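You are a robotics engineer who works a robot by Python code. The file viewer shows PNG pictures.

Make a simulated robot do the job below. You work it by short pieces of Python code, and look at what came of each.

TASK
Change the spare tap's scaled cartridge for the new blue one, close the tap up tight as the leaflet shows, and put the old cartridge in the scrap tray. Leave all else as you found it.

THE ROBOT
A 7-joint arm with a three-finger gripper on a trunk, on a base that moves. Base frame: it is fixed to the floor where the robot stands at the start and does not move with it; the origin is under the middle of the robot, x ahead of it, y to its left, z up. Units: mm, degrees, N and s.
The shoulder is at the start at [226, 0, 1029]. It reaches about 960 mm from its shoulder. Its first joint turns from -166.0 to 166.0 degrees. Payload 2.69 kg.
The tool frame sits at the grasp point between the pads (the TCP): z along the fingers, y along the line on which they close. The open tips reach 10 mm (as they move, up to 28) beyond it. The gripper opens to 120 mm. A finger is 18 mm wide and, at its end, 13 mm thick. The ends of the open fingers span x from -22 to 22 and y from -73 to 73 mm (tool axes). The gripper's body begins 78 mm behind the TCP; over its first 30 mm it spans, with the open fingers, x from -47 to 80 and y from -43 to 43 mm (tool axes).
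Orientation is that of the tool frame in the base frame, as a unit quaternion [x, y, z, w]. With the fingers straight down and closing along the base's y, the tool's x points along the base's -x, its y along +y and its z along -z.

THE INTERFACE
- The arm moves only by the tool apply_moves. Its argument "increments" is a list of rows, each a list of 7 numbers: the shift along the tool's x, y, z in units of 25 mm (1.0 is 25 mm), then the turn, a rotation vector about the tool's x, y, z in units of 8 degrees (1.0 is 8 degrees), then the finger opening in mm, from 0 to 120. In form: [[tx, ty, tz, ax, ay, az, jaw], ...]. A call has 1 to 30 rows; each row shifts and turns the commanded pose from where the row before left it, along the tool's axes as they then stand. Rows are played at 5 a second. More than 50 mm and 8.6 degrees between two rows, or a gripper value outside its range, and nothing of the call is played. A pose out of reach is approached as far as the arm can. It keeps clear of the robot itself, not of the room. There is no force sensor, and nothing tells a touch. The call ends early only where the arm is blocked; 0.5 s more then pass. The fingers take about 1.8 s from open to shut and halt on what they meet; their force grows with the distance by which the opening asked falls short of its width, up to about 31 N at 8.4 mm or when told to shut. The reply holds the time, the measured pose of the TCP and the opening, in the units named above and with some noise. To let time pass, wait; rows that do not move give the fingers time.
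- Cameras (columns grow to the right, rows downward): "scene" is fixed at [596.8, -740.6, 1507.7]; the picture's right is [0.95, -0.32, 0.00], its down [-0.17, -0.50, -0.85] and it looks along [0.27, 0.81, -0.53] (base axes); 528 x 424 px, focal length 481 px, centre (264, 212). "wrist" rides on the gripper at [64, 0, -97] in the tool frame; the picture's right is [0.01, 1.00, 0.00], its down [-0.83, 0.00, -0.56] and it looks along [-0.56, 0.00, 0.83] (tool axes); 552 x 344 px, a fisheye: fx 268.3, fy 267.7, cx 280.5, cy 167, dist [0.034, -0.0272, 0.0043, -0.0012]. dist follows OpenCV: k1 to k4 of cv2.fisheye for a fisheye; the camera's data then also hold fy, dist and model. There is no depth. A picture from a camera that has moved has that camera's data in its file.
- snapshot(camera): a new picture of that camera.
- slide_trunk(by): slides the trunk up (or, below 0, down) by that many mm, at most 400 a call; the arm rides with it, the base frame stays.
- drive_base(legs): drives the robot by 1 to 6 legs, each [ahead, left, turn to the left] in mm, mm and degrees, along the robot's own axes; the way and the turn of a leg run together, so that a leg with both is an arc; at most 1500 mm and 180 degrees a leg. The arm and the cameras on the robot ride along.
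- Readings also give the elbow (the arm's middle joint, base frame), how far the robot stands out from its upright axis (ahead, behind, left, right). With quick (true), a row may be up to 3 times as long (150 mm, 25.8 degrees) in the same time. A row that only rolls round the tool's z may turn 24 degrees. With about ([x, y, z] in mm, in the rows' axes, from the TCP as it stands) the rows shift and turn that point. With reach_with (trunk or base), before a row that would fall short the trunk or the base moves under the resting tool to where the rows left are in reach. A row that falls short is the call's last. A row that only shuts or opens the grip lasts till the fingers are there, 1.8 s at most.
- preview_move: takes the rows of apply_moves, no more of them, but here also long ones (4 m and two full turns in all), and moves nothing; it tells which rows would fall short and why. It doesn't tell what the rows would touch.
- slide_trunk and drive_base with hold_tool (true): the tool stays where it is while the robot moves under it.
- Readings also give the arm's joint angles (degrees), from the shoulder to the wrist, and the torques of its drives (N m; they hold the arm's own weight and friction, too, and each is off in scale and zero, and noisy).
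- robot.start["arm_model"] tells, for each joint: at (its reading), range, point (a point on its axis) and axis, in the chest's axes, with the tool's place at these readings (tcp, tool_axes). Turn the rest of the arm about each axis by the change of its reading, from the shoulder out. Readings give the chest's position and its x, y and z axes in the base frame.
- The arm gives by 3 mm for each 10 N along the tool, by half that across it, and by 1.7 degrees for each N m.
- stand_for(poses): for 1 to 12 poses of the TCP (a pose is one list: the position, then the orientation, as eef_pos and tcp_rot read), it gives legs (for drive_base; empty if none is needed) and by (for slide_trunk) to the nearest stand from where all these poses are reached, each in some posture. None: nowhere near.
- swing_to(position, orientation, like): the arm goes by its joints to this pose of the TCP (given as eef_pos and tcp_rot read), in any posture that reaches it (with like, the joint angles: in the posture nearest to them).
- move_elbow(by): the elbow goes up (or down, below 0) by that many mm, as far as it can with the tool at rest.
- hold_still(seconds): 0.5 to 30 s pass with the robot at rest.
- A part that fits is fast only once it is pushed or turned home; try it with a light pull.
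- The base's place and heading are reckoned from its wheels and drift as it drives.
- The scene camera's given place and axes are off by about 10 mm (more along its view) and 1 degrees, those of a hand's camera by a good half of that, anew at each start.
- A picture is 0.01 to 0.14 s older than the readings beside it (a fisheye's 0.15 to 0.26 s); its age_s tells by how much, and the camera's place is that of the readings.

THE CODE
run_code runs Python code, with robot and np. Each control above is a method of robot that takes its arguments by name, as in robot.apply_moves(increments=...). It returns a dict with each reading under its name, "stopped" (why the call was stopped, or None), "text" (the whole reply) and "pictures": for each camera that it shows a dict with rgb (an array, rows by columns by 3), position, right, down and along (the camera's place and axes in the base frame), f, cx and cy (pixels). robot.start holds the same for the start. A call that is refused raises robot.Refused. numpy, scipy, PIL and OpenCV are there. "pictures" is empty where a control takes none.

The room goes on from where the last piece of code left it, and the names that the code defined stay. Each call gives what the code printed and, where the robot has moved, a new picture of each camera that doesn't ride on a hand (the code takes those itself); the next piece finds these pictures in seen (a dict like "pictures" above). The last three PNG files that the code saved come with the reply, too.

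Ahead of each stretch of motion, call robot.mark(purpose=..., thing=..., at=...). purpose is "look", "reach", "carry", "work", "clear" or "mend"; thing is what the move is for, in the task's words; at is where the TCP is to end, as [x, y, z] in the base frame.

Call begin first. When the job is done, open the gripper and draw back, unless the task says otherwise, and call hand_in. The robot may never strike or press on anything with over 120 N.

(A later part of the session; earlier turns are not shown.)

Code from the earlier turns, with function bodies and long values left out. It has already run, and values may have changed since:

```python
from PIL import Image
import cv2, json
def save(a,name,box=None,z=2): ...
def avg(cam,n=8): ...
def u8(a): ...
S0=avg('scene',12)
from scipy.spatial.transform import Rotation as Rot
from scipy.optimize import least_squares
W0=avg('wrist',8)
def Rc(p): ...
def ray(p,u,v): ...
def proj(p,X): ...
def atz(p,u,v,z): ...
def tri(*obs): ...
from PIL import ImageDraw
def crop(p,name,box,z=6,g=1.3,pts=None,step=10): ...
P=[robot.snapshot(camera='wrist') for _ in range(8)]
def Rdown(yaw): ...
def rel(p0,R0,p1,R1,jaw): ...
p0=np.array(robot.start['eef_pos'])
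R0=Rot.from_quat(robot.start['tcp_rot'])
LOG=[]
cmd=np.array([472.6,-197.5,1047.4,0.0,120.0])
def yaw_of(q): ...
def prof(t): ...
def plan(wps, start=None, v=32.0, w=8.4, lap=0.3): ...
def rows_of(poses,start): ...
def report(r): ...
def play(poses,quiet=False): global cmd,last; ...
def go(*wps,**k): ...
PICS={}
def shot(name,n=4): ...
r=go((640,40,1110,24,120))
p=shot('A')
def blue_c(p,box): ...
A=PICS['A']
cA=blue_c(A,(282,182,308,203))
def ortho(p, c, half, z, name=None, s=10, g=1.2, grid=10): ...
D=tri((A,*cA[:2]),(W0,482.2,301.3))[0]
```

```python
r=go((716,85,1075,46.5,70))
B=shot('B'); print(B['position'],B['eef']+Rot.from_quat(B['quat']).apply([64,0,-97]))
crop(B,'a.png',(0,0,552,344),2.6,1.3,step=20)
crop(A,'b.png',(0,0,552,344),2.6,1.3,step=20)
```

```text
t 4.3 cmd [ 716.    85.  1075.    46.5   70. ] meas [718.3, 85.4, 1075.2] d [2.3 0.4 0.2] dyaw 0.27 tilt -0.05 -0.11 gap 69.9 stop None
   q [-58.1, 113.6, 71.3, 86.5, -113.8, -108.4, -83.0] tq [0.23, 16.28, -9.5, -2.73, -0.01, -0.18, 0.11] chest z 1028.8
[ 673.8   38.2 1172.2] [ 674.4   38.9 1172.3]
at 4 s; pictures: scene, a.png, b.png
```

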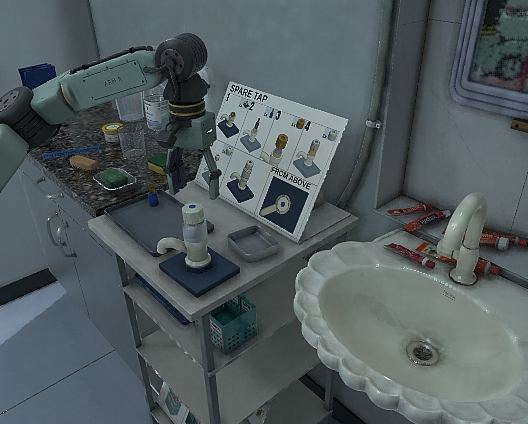

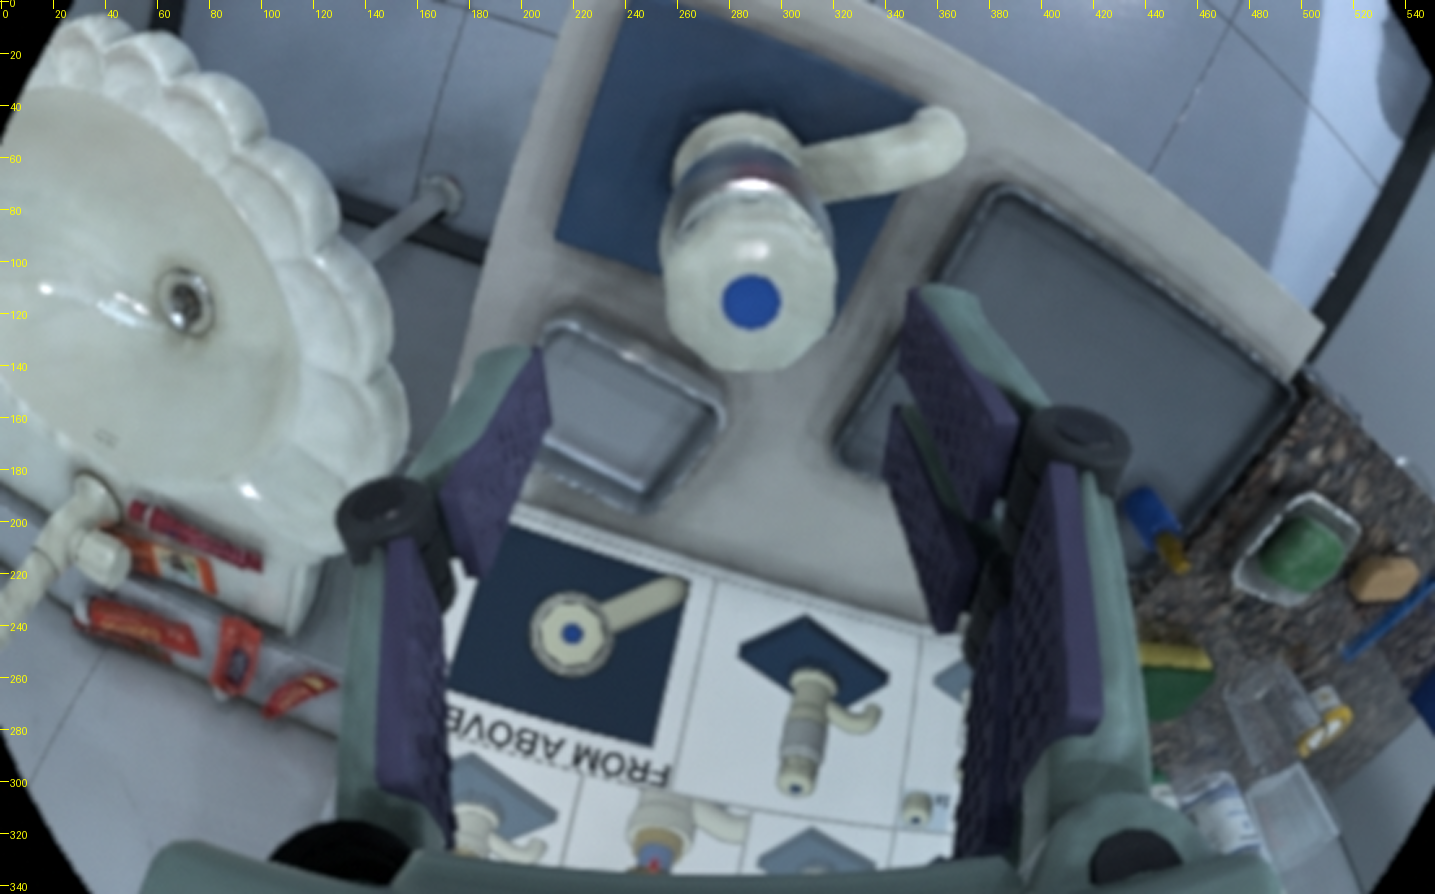

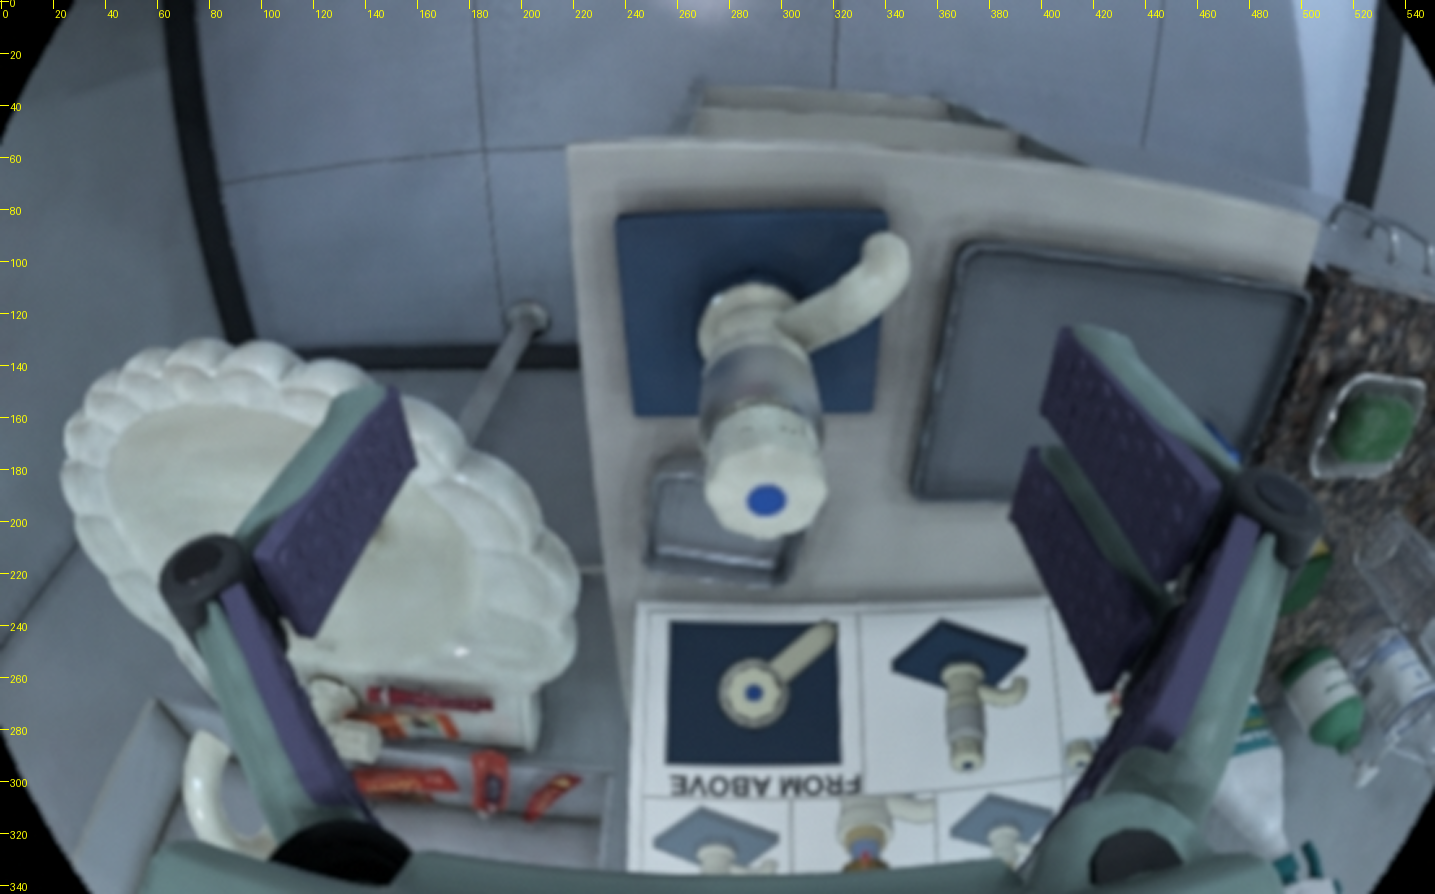

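```python
def multi(items,name,half=14,z=10,cols=4,g=1.5):
    ims=[]
    for it in items:
        p,u,v=it[:3]; u0,v0=int(round(u))-half,int(round(v))-half
        a=cv2.copyMakeBorder(u8(p['rgb']*g),50,50,50,50,cv2.BORDER_CONSTANT)[v0+50:v0+50+2*half,u0+50:u0+50+2*half]
        im=Image.fromarray(cv2.resize(a,None,fx=z,fy=z,interpolation=cv2.INTER_CUBIC)); d=ImageDraw.Draw(im)
        x,y=(u-u0+.5)*z,(v-v0+.5)*z; d.ellipse([x-2,y-2,x+2,y+2],fill='red'); d.text((3,3),'%.1f %.1f'%(u,v),fill='yellow'); ims.append(im)
    w=2*half*z+4; o=Image.new('RGB',(w*cols,w*(-(-len(ims)//cols))))
    for i,im in enumerate(ims): o.paste(im,((i%cols)*w,(i//cols)*w))
    o.save(name)
FA=[(152.5,147.5),(160,178),(407.5,125),(399.5,158),(396,171.5),(387.7,198.5)]
FB=[(208,133),(211.7,161.5),(349.3,110.3),(345,142),(343.5,155.5),(339.3,181)]
multi([(A,*f) for f in FA]+[(B,*f) for f in FB],'a.png',cols=6,half=11,z=11,g=1.7)
M=[((257,238.5),(196,201)),((322,238.5),(265,221.5)),((323,293.5),(250.3,287)),((255.7,293.5),(172,264.5)),((361.5,237.5),(309,236)),((342.5,255),(283.5,249.5)),((394.7,250),(341.5,260)),((243.3,159),(213,91)),((202,122),(168,75)),((507,84.5),(509.3,125.5))]
multi([(A,*m[0]) for m in M[:5]]+[(B,*m[1]) for m in M[:5]]+[(A,*m[0]) for m in M[5:]]+[(B,*m[1]) for m in M[5:]],'b.png',cols=5,half=12,z=10,g=1.3)
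cB=blue_c(B,(272,100,305,131)); print(cB); print(tri((A,*cA[:2]),(B,*cB[:2])))
print(blue_c(A,(284,261,295,271)),blue_c(B,(213,237,226,250)))
```

```text
(np.float64(288.4942046809779), np.float64(115.7598762671437), np.float64(353.0526315789474))
(array([ 712.6,   85.9, 1024.8]), [0.8, 0.8])
(np.float64(289.49291980817407), np.float64(266.1073042405629), np.float64(25.06609875374665)) (np.float64(219.62148526863086), np.float64(243.32946273830157), np.float64(37.79641032359492))
at 4 s; pictures: a.png, b.png
```

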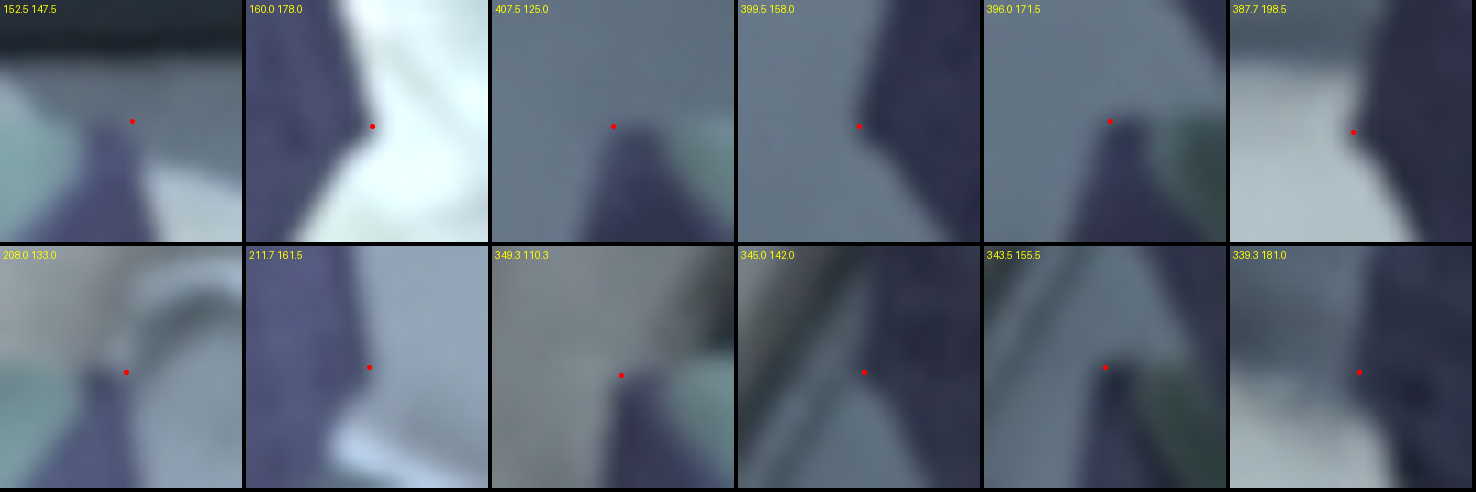

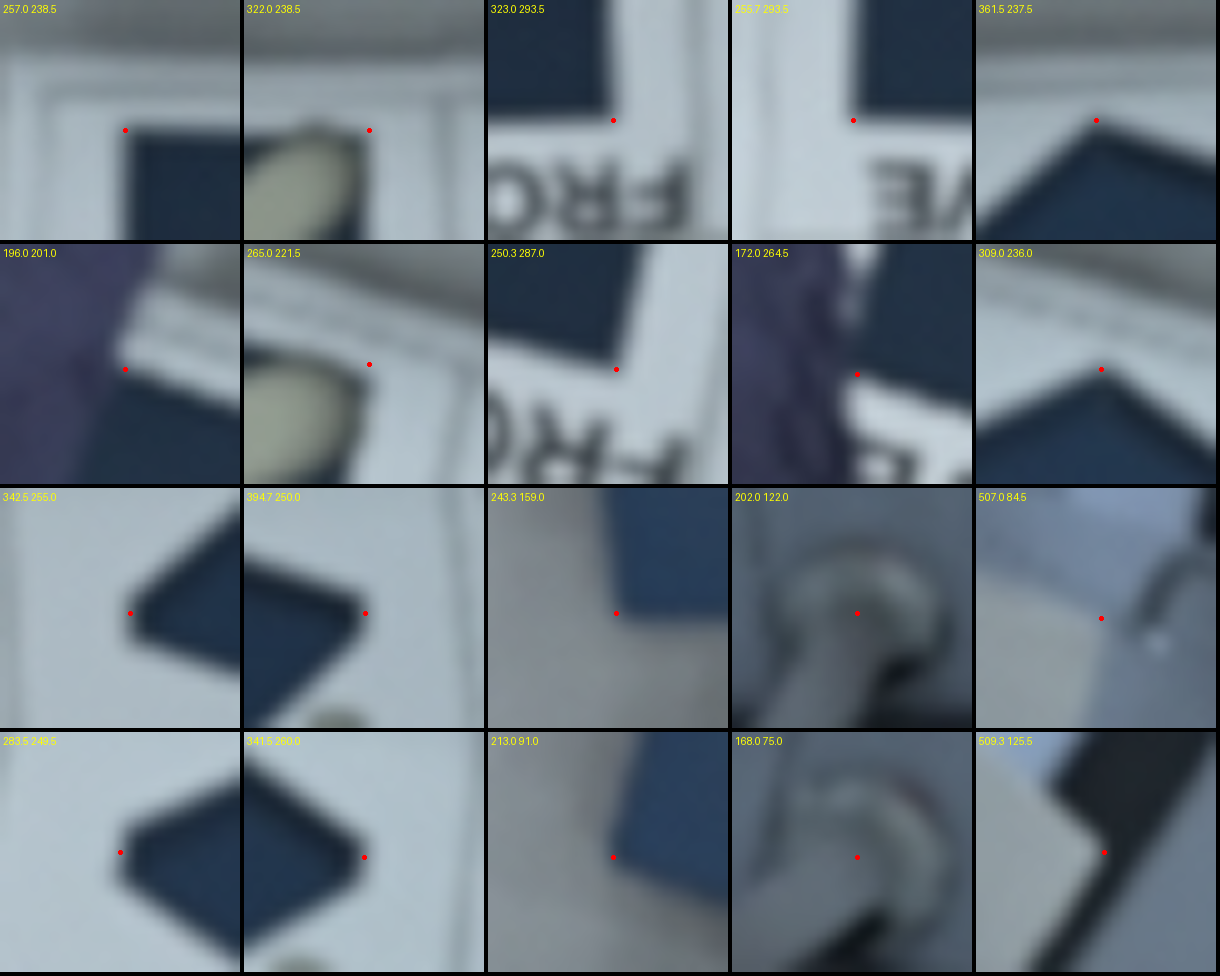

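```python
W0['cmd']=np.array([472.6,-197.5,1047.4,0,120]); W0['eef']=np.array(robot.start['eef_pos']); W0['quat']=np.array(robot.start['tcp_rot']); PICS['W0']=W0
np.set_printoptions(precision=2)
for n,p in PICS.items():
    Rt=Rdown(p['cmd'][3]); Rm=Rot.from_quat(p['quat'])
    print(n,Rt.inv().apply(p['position']-p['cmd'][:3]),(Rt.inv()*Rot.from_matrix(Rc(p))).as_euler('xyz',degrees=True),'|',Rm.inv().apply(p['position']-p['eef']),(Rm.inv()*Rot.from_matrix(Rc(p))).as_euler('xyz',degrees=True))
OBS={'dot':{'A':cA[:2],'B':cB[:2],'W0':(482.2,301.3)},
 'ldot':{'A':(289.5,266.1),'B':(219.6,243.3)},
 'fdot':{'A':(371.5,294),'B':(305.5,302.7),'W0':(507,303)},
 's1':{'A':(257.2,238.5),'B':(196,201.2)},'s2':{'A':(322,238.5),'B':(265.2,222)},'s3':{'A':(323,293.5),'B':(250.3,287)},'s4':{'A':(255.7,293.5),'B':(171.5,264.5)},
 'p1':{'A':(361.7,237.3),'B':(309.2,235.8),'W0':(492.5,265)},'p2':{'A':(342.3,255.3),'B':(283.5,250)},'p3':{'A':(394.7,250),'B':(341.5,260)},
 'plate':{'A':(243.5,159.7),'B':(212.7,91.3)},'pipe':{'A':(202,122),'B':(168,75),'W0':(294,176)},'tc2':{'A':(507.3,84),'B':(509.3,125.3)},
 'tc1':{'A':(217.7,55),'W0':(384.7,204.5)},'tile':{'A':(185.5,57.3),'W0':(259,126.5)}}
FING={'A':[(151.5,147.3),(160.3,178.3),(407.7,124.7),(399.5,158.3),(396,171),(387.5,199)],'B':[(207.3,132.7),(212,162),(349,109.8),(344.7,142),(343.5,154.8),(339,181.5)]}
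NOMt=np.array([64,0,-97.]); NOMR=Rdown(0).inv()*Rot.from_matrix(Rc(W0))
def cam_of(p,t,R,e):
    Rcm=R*NOMR*Rot.from_rotvec(np.radians(e[3:6])); M=Rcm.as_matrix()
    q=dict(p); q['position']=t+R.apply(NOMt+e[:3]); q['right'],q['down'],q['along']=M.T; return q
def tool_of(p): return (p['cmd'][:3]+OFF+p['eef'])/2,Rdown(p['cmd'][3])
OFF=np.array([.7,0,.3])
def BA(verbose=True):
    views=sorted({v for o in OBS.values() for v in o}); names=list(OBS); fv=list(FING)
    X0=[tri(*[(PICS[v],*uv) for v,uv in OBS[n].items()])[0] for n in names]
    x0=np.concatenate([np.zeros(6),[9,13],[10+ (120-PICS[v]['gap'])*.25 for v in fv],np.zeros(6*len(views)),np.ravel(X0)])
    def unpack(x):
        k=8+len(fv); return x[:6],x[6:8],x[8:k],x[k:k+6*len(views)].reshape(-1,6),x[k+6*len(views):].reshape(-1,3)
    def cams(x):
        e,_,_,dv,_=unpack(x); C={}
        for i,v in enumerate(views):
            t,R=tool_of(PICS[v]); C[v]=cam_of(PICS[v],t+dv[i,:3],Rot.from_rotvec(np.radians(dv[i,3:]))*R,e)
        return C
    def res(x):
        e,(hw,off),tz,dv,X=unpack(x); C=cams(x); r=[]
        for n,Xn in zip(names,X):
            for v,uv in OBS[n].items(): r+=list((proj(C[v],Xn)[0]-uv)/(1.0 if v=='W0' else .4))
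        c=cam_of(W0,np.zeros(3),Rot.identity(),e)
        for v,z in zip(fv,tz):
            g=PICS[v]['gap']/2
            P=np.array([[hw,-g,z],[-hw,-g,z],[off+hw,g,z],[off-hw,g,z],[-off+hw,g,z],[-off-hw,g,z]])
            for Pi,uv in zip(P,FING[v]):
                if uv is not None: r+=list((proj(c,Pi)[0]-uv)/.6)
        r+=list(e[:3]/4)+list(e[3:]/.7)+[(hw-9)/.5,(off-13)/.5,(tz[0]-10)/.5]+list((dv/[.6,.6,.6,.12,.12,.12]).ravel())
        return np.array(r)
    s=least_squares(res,x0,loss='soft_l1'); e,f,tz,dv,X=unpack(s.x)
    cov=np.linalg.inv(s.jac.T@s.jac); sd=unpack(np.sqrt(np.diag(cov)))
    if verbose:
        print('e',e,'sd',sd[0],'finger',f,'tipz',dict(zip(fv,tz.round(1))),'rms',np.sqrt(np.mean(s.fun**2)))
        print(dict(zip(views,dv.round(2).tolist())))
        for n,Xn,sn in zip(names,X,sd[4]): print(n,Xn,sn)
    return e,dict(zip(names,X)),cams(s.x)
E,PT,CAM=BA()
```

```text
A [ 64.36  -1.23 -97.4 ] [-33.84  -0.    89.72] | [ 65.2   -1.08 -96.66] [-33.62   0.05  89.73]
B [ 63.   -1.6 -97.2] [-33.77  -0.01  89.45] | [ 64.95  -0.08 -96.95] [-33.81   0.1   89.73]
W0 [ 63.3  -1.1 -98.2] [-33.82  -0.03  89.72] | [ 62.9   -1.27 -99.1 ] [-33.82  -0.03  89.84]
e [ 4.14  1.38  2.56  0.02  0.13 -0.04] sd [0.58 0.75 0.64 0.29 0.29 0.11] finger [ 9.01 12.81] tipz {'A': np.float64(10.0), 'B': np.float64(25.0)} rms 0.9906067263573943
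{'A': [-0.06, -0.21, -0.51, 0.05, 0.01, 0.08], 'B': [0.04, 0.27, 0.34, -0.02, 0.02, -0.08], 'W0': [0.02, -0.04, 0.09, -0.03, -0.03, -0.01]}
dot [ 708.83   86.21 1021.4 ] [0.95 0.88 1.97]
ldot [941.37 196.87 919.08] [10.76  5.85  9.44]
fdot [906.11 345.61 970.47] [6.25 6.61 4.87]
s1 [940.29 138.94 874.21] [10.44  3.98 10.66]
s2 [893.5  241.58 874.25] [ 9.46  7.94 11.32]
s3 [940.71 261.84 963.61] [10.08  7.54  7.36]
s4 [970.13 146.85 974.32] [22.11  7.93 14.11]
p1 [866.08 317.19 870.71] [5.   5.16 5.97]
p2 [897.34 286.79 900.58] [7.65 7.26 8.22]
p3 [848.24 379.31 899.83] [5.47 8.04 6.93]
plate [789.19  50.7  875.31] [2.55 1.15 4.81]
pipe [1239.87 -122.18  -19.55] [18.51  7.12 29.14]
tc2 [480.43 389.99 853.82] [3.15 7.02 6.97]
tc1 [665.66 -36.06 853.02] [1.65 1.21 2.8 ]
tile [ 937.54 -292.7    10.33] [11.99  8.28 26.44]
at 4 s; pictures: none, as the robot has not moved
```

```python
def ring(c,r,z,n=48,a0=0): 
    a=np.radians(a0)+np.linspace(0,2*np.pi,n,endpoint=False); return np.stack([c[0]+r*np.cos(a),c[1]+r*np.sin(a),np.full(n,float(z))],1)
def over(p,rings,name,box,z=7,g=1.3):
    crop(p,name,box,z,g); im=Image.open(name); d=ImageDraw.Draw(im); cols=['red','lime','cyan','magenta','yellow','orange','white']
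    for i,P in enumerate(rings):
        uv=(proj(p,P)-[box[0],box[1]]+.5)*z
        if len(P)<=12: d.line([tuple(x) for x in np.vstack([uv,uv[:1]])],fill=cols[i%7])
        else:
            for x,y in uv: d.ellipse([x-1,y-1,x+1,y+1],fill=cols[i%7])
    im.save(name)
c=PT['dot'][:2]
RG=[ring(c,21.3,1018,8,24),ring(c,21,993),ring(c,24,984),ring(c,24,948),ring(c,27,885)]
over(CAM['A'],RG,'a.png',(250,90,340,220),8)
over(CAM['B'],RG,'b.png',(240,30,340,155),8)
```

```text
at 4 s; pictures: a.png, b.png
```

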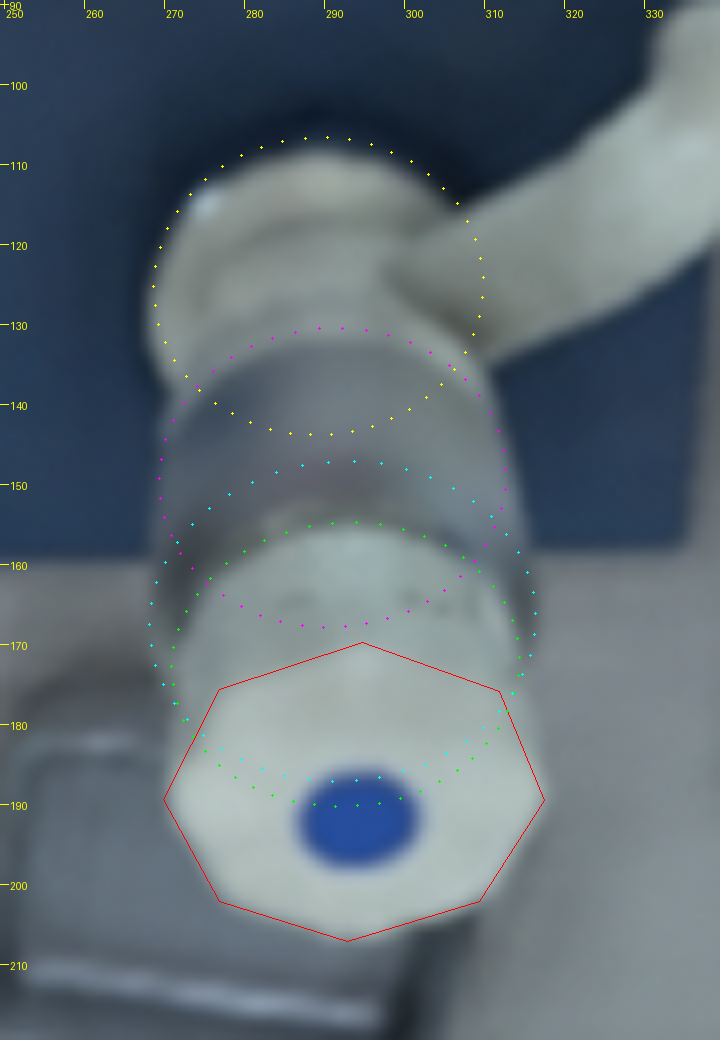

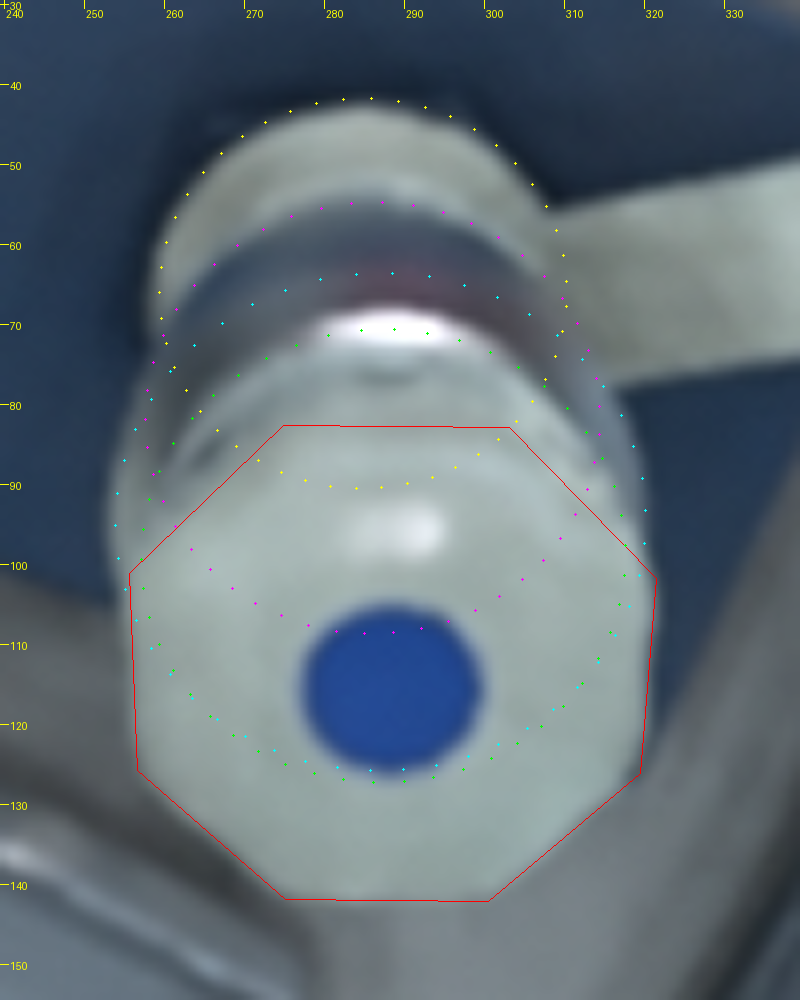

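```python
robot.mark(purpose="reach",thing="the tap's knob",at=[708,86,1025])
r=go((707.7,85.9,1055,46.5,62,14),(707.7,85.9,1025,46.5,56,14,.6))
C=shot('C')
def camp(p,use=None):
    t,R=tool_of(p); return cam_of(p,t,R,E)
over(camp(C),RG,'a.png',(180,60,380,260),5)
```

```text
t 5.9 cmd [ 707.7   85.9 1025.    46.5   56. ] meas [707.0, 86.6, 1024.4] d [-0.7  0.7 -0.6] dyaw 0.17 tilt 0.05 0.11 gap 55.7 stop None
   q [-61.3, 109.9, 73.3, 94.5, -111.7, -104.1, -85.5] tq [0.6, 15.64, -9.75, -2.55, 0.01, -0.06, 0.05] chest z 1029.2
at 6 s; pictures: scene, a.png
```

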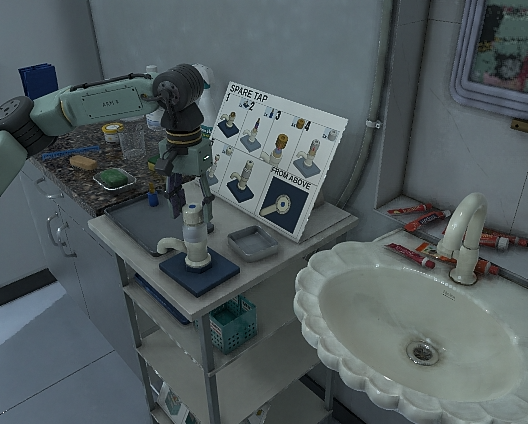

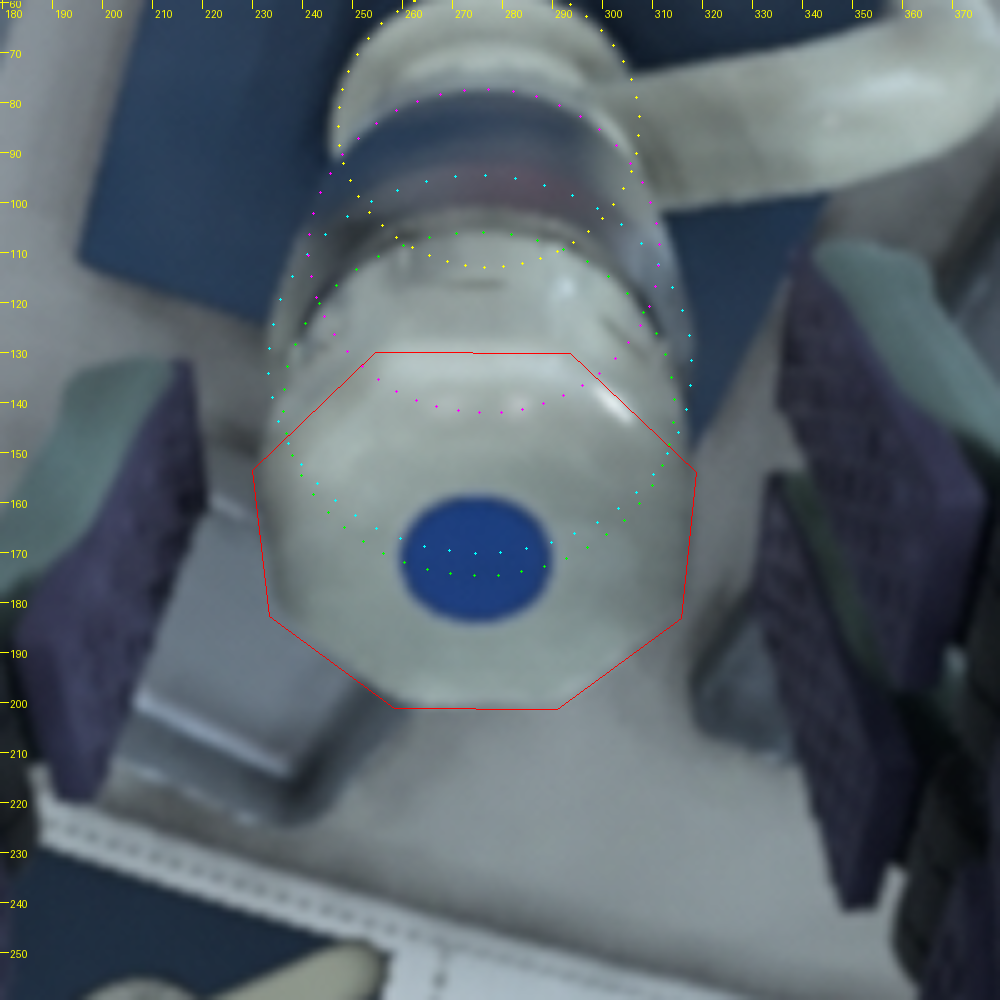

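```python
cC=blue_c(C,(254,153,296,190)); OBS['dot']['C']=cC[:2]
crop(C,'a.png',(0,0,552,344),2.6,1.3,step=20)
FING['C']=[(217.7,131.5),(221.3,160),(337.8,109),(334.5,140.5),(332.7,154),(329.3,180.5)]
OBS['plate']['C']=(194.5,112)
E,PT,CAM=BA()
def in_tool(p,X):
    cm=CAM[[k for k,v in PICS.items() if v is p][0]]; c0=cam_of(p,np.zeros(3),Rot.identity(),E)
    return Rc(c0)@(Rc(cm).T@(X-cm['position']))+c0['position']
print(in_tool(C,PT['dot']))
multi([(C,*f) for f in FING['C']],'b.png',cols=6,half=11,z=11,g=1.9)
```

```text
e [ 3.91  1.21  2.73 -0.    0.18 -0.08] sd [0.53 0.69 0.64 0.26 0.26 0.11] finger [ 8.89 12.75] tipz {'A': np.float64(10.0), 'B': np.float64(24.8), 'C': np.float64(25.5)} rms 1.4757213984667776
{'A': [-0.15, -0.3, -0.7, 0.03, 0.02, 0.07], 'B': [-0.2, 0.11, 0.26, -0.04, 0.02, -0.09], 'C': [0.36, 0.25, 0.15, 0.03, 0.01, 0.01], 'W0': [0.03, -0.07, 0.07, -0.03, -0.02, -0.02]}
dot [ 708.75   86.18 1021.19] [0.89 0.8  1.78]
ldot [940.7  196.74 919.35] [10.62  5.8   9.23]
fdot [905.36 345.12 970.66] [6.12 6.59 4.73]
s1 [939.64 138.91 874.58] [10.32  3.91 10.44]
s2 [892.86 241.3  874.65] [ 9.36  7.9  11.19]
s3 [940.   261.59 963.78] [9.99 7.51 7.23]
s4 [969.52 146.87 974.43] [21.82  7.84 13.81]
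p1 [865.45 316.77 871.08] [4.8  5.11 5.8 ]
p2 [896.68 286.44 900.88] [7.55 7.22 8.08]
p3 [847.58 378.71 900.16] [5.35 8.04 6.82]
plate [788.87  50.61 875.9 ] [2.47 0.93 4.55]
pipe [1238.83 -121.37  -17.44] [17.7   6.57 28.52]
tc2 [480.54 388.98 854.32] [3.07 7.07 6.87]
tc1 [665.83 -36.01 852.99] [1.51 1.09 2.8 ]
tile [ 937.74 -292.08   11.12] [11.41  7.93 26.13]
[-0.24 -0.72  3.81]
at 6 s; pictures: a.png, b.png
```

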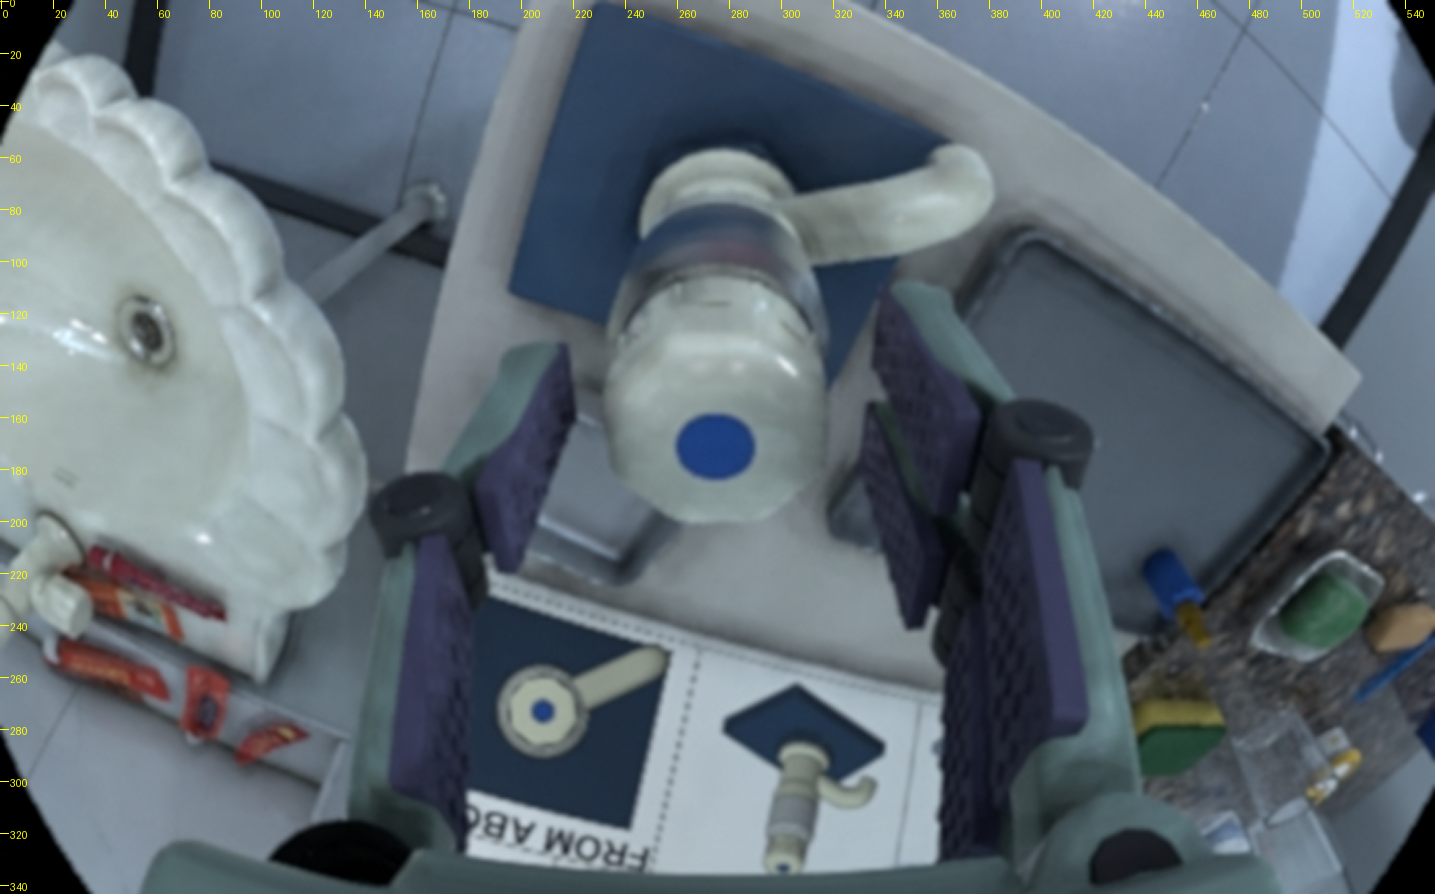

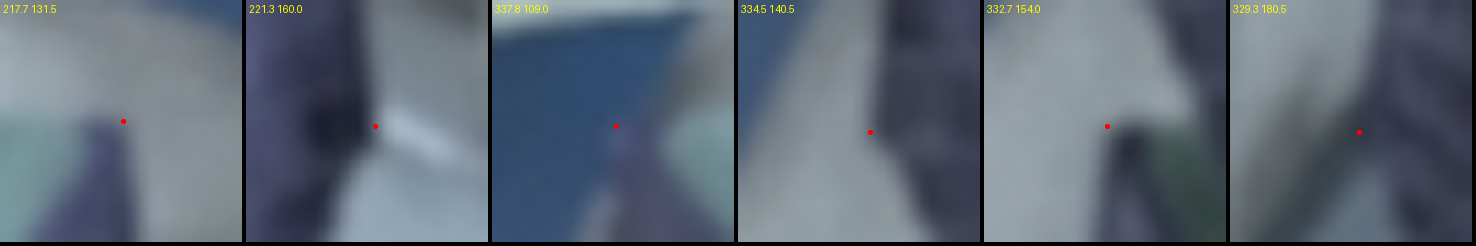

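```python
C2=shot('C2'); print(C2['position'],C['position'],C2['age_s'],blue_c(C2,(254,153,296,190)),cC)
multi([(C2,*f) for f in FING['C']],'b.png',cols=6,half=11,z=11,g=1.9)
c0=cam_of(W0,np.zeros(3),Rot.identity(),E)
for v in 'ABC':
    print(v,PICS[v]['gap'])
    for uv,x in zip(FING[v],[9,-9,22,4,-4,-22]):
        o,d=ray(c0,*uv); print('  ',o+d*(x-o[0])/d[0])
```

```text
[ 662.3   38.7 1122.4] [ 662.3   38.7 1122.4] 0.224 (np.float64(274.722326465887), np.float64(171.45656829855386), np.float64(584.0701107011071)) (np.float64(274.7284128879077), np.float64(171.45486497842455), np.float64(583.4202334630351))
A 119.9
   [  9.   -59.96  10.03]
   [ -9.   -59.52   9.5 ]
   [22.   59.22  9.3 ]
   [ 4.   59.45  9.32]
   [-4.   59.91 10.07]
   [-22.    59.6    9.56]
B 69.9
   [  9.   -34.95  24.34]
   [ -9.   -34.93  25.02]
   [22.   34.45 23.81]
   [ 4.   34.7  24.49]
   [-4.   35.23 25.04]
   [-22.    35.23  25.5 ]
C 55.7
   [  9.   -29.79  25.54]
   [ -9.   -30.15  27.05]
   [22.   29.03 24.3 ]
   [ 4.   29.58 25.91]
   [-4.   29.49 25.72]
   [-22.    29.75  26.46]
at 6 s; pictures: b.png
```

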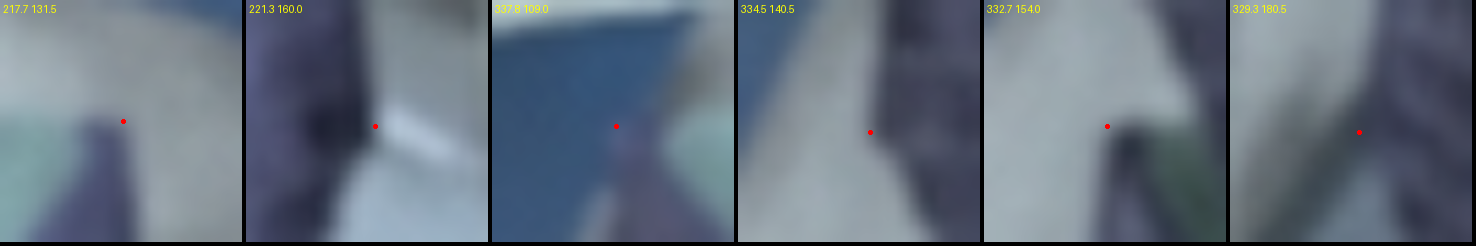

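```python
del FING['C']; E,PT,CAM=BA(False); print(E,PT['dot'],in_tool(C,PT['dot']))
_plan=plan
def plan(wps,start=None,**k):
    ps=_plan(wps,start,**k); j=(cmd if start is None else start)[4]; raw=[p[4] for p in ps]
    for i,p in enumerate(ps):   # the opening changes in steps of 4 mm or more
        m=i
        while m+1<len(raw) and abs(raw[m+1]-raw[m])>1e-6: m+=1
        if abs(raw[i]-j)>=4: j=raw[m] if abs(raw[m]-raw[i])<4 else raw[i]
        elif i==m: j=raw[m]
        p[4]=j
    return ps
def go(*wps,rest=0,**k):
    ps=plan(wps,**k); return play(ps+[ps[-1]]*rest)
def pose(**k):
    p=cmd.copy()
    for n,v in k.items(): p[['x','y','z','yaw','jaw'].index(n)]=v
    return p
play([pose(x=708.4,y=85.6,jaw=48),pose(x=708.4,y=85.6,jaw=28),pose(x=708.4,y=85.6,jaw=28)])
K0=shot('K0'); KNOB_ON=cmd.copy()
robot.mark(purpose="work",thing="pull the knob off its stem",at=[708,86,1040])
go((None,None,1039,None,None,4),rest=1)
K1=shot('K1')
def pair(ps,name,box=(170,30,390,260),z=3,g=1.4):
    ims=[]
    for p in ps: crop(p,'t.tmp.png',box,z,g,step=20); ims.append(Image.open('t.tmp.png').copy())
    import os; os.remove('t.tmp.png')
    o=Image.new('RGB',(sum(i.width+4 for i in ims),ims[0].height))
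    for i,im in enumerate(ims): o.paste(im,(i*(im.width+4),0))
    o.save(name)
pair([K0,K1],'a.png')
S1=avg('scene',4); pair([S0,S1],'b.png',(140,160,250,305),6)
print(blue_c(K0,(254,153,296,190)),blue_c(K1,(254,143,296,190)))
```

```text
[ 4.02  1.34  2.49  0.08  0.15 -0.04] [ 708.56   86.07 1021.15] [-0.08 -0.67  3.81]
t 7.2 cmd [ 708.4   85.6 1025.    46.5   28. ] meas [708.7, 85.3, 1024.1] d [ 0.3 -0.3 -0.9] dyaw 0.17 tilt 0.05 0.11 gap 40.7 stop None
   q [-61.1, 109.9, 73.4, 94.2, -111.7, -104.1, -85.4] tq [0.51, 16.08, -9.83, -2.34, -0.01, 0.03, 0.01] chest z 1029.2
t 8.5 cmd [ 708.4   85.6 1039.    46.5   28. ] meas [707.6, 86.3, 1039.7] d [-0.8  0.7  0.7] dyaw 0.17 tilt 0.05 0.11 gap 40.7 stop None
   q [-60.9, 111.1, 73.0, 93.0, -112.7, -104.8, -84.9] tq [0.97, 16.52, -9.93, -2.85, -0.07, -0.12, 0.04] chest z 1029.5
(np.float64(276.3686502330464), np.float64(170.70049216308672), np.float64(584.051440329218)) (np.float64(276.37074870490346), np.float64(170.7194907057779), np.float64(585.0930232558139))
at 9 s; pictures: scene, a.png, b.png
```

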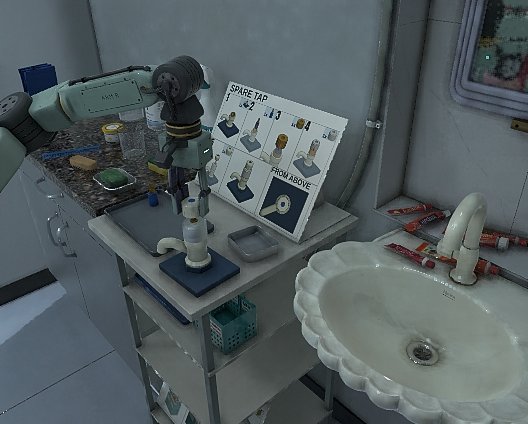

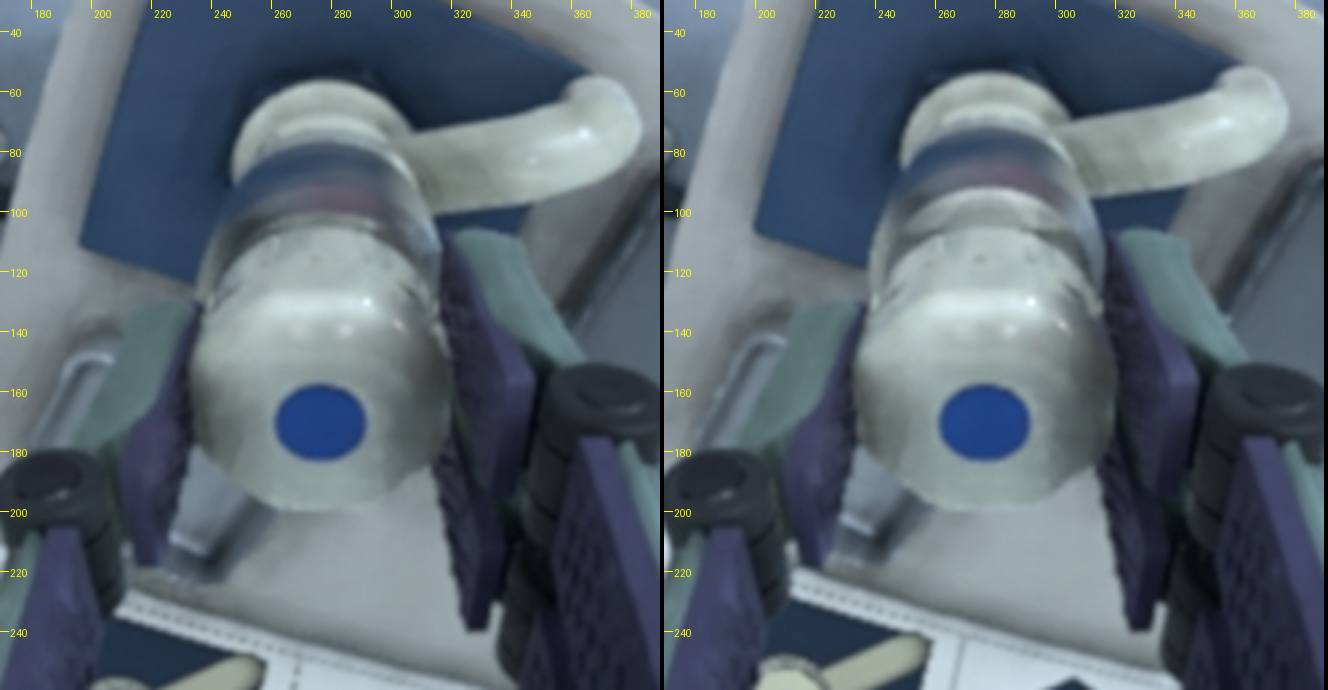

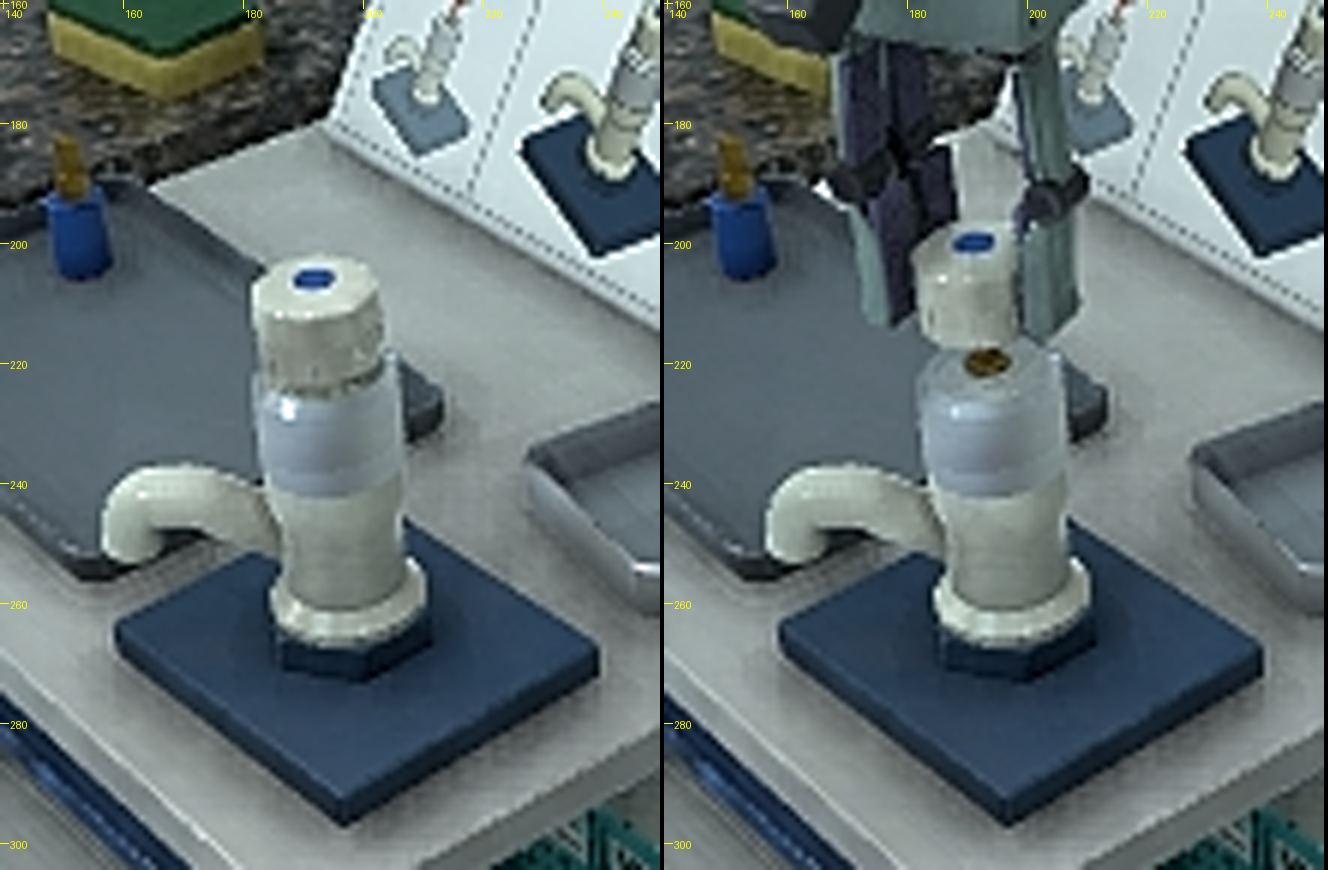

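```python
cK0,cK1=camp(K0),camp(K1)
for n in ('K0','K1'): CAM[n]=camp(PICS[n])
ortho(CAM['B'],(680,280),190,856,'a.png',s=2.8,grid=50,g=1.6)
ortho(CAM['A'],(680,280),190,856,'b.png',s=2.8,grid=50,g=1.6)
ortho(CAM['K1'],(680,280),190,856,'c.png',s=2.8,grid=50,g=1.6)
print(tri((CAM['A'],369,94.5),(CAM['B'],385,71),(CAM['C'],395,88)))
print(tri((CAM['A'],502.5,112),(CAM['B'],496,150),(CAM['C'],510,171)))
print(tri((CAM['A'],351,189),(CAM['B'],321,172),(CAM['C'],319,203)))
```

```text
(array([625.7 , 164.26, 877.02]), [1.7, 0.9, 0.8])
(array([526.8 , 402.79, 867.16]), [0.7, 0.8, 1.1])
(array([767.91, 221.13, 881.94]), [1.5, 1.3, 2.3])
at 9 s; pictures: a.png, b.png, c.png
```

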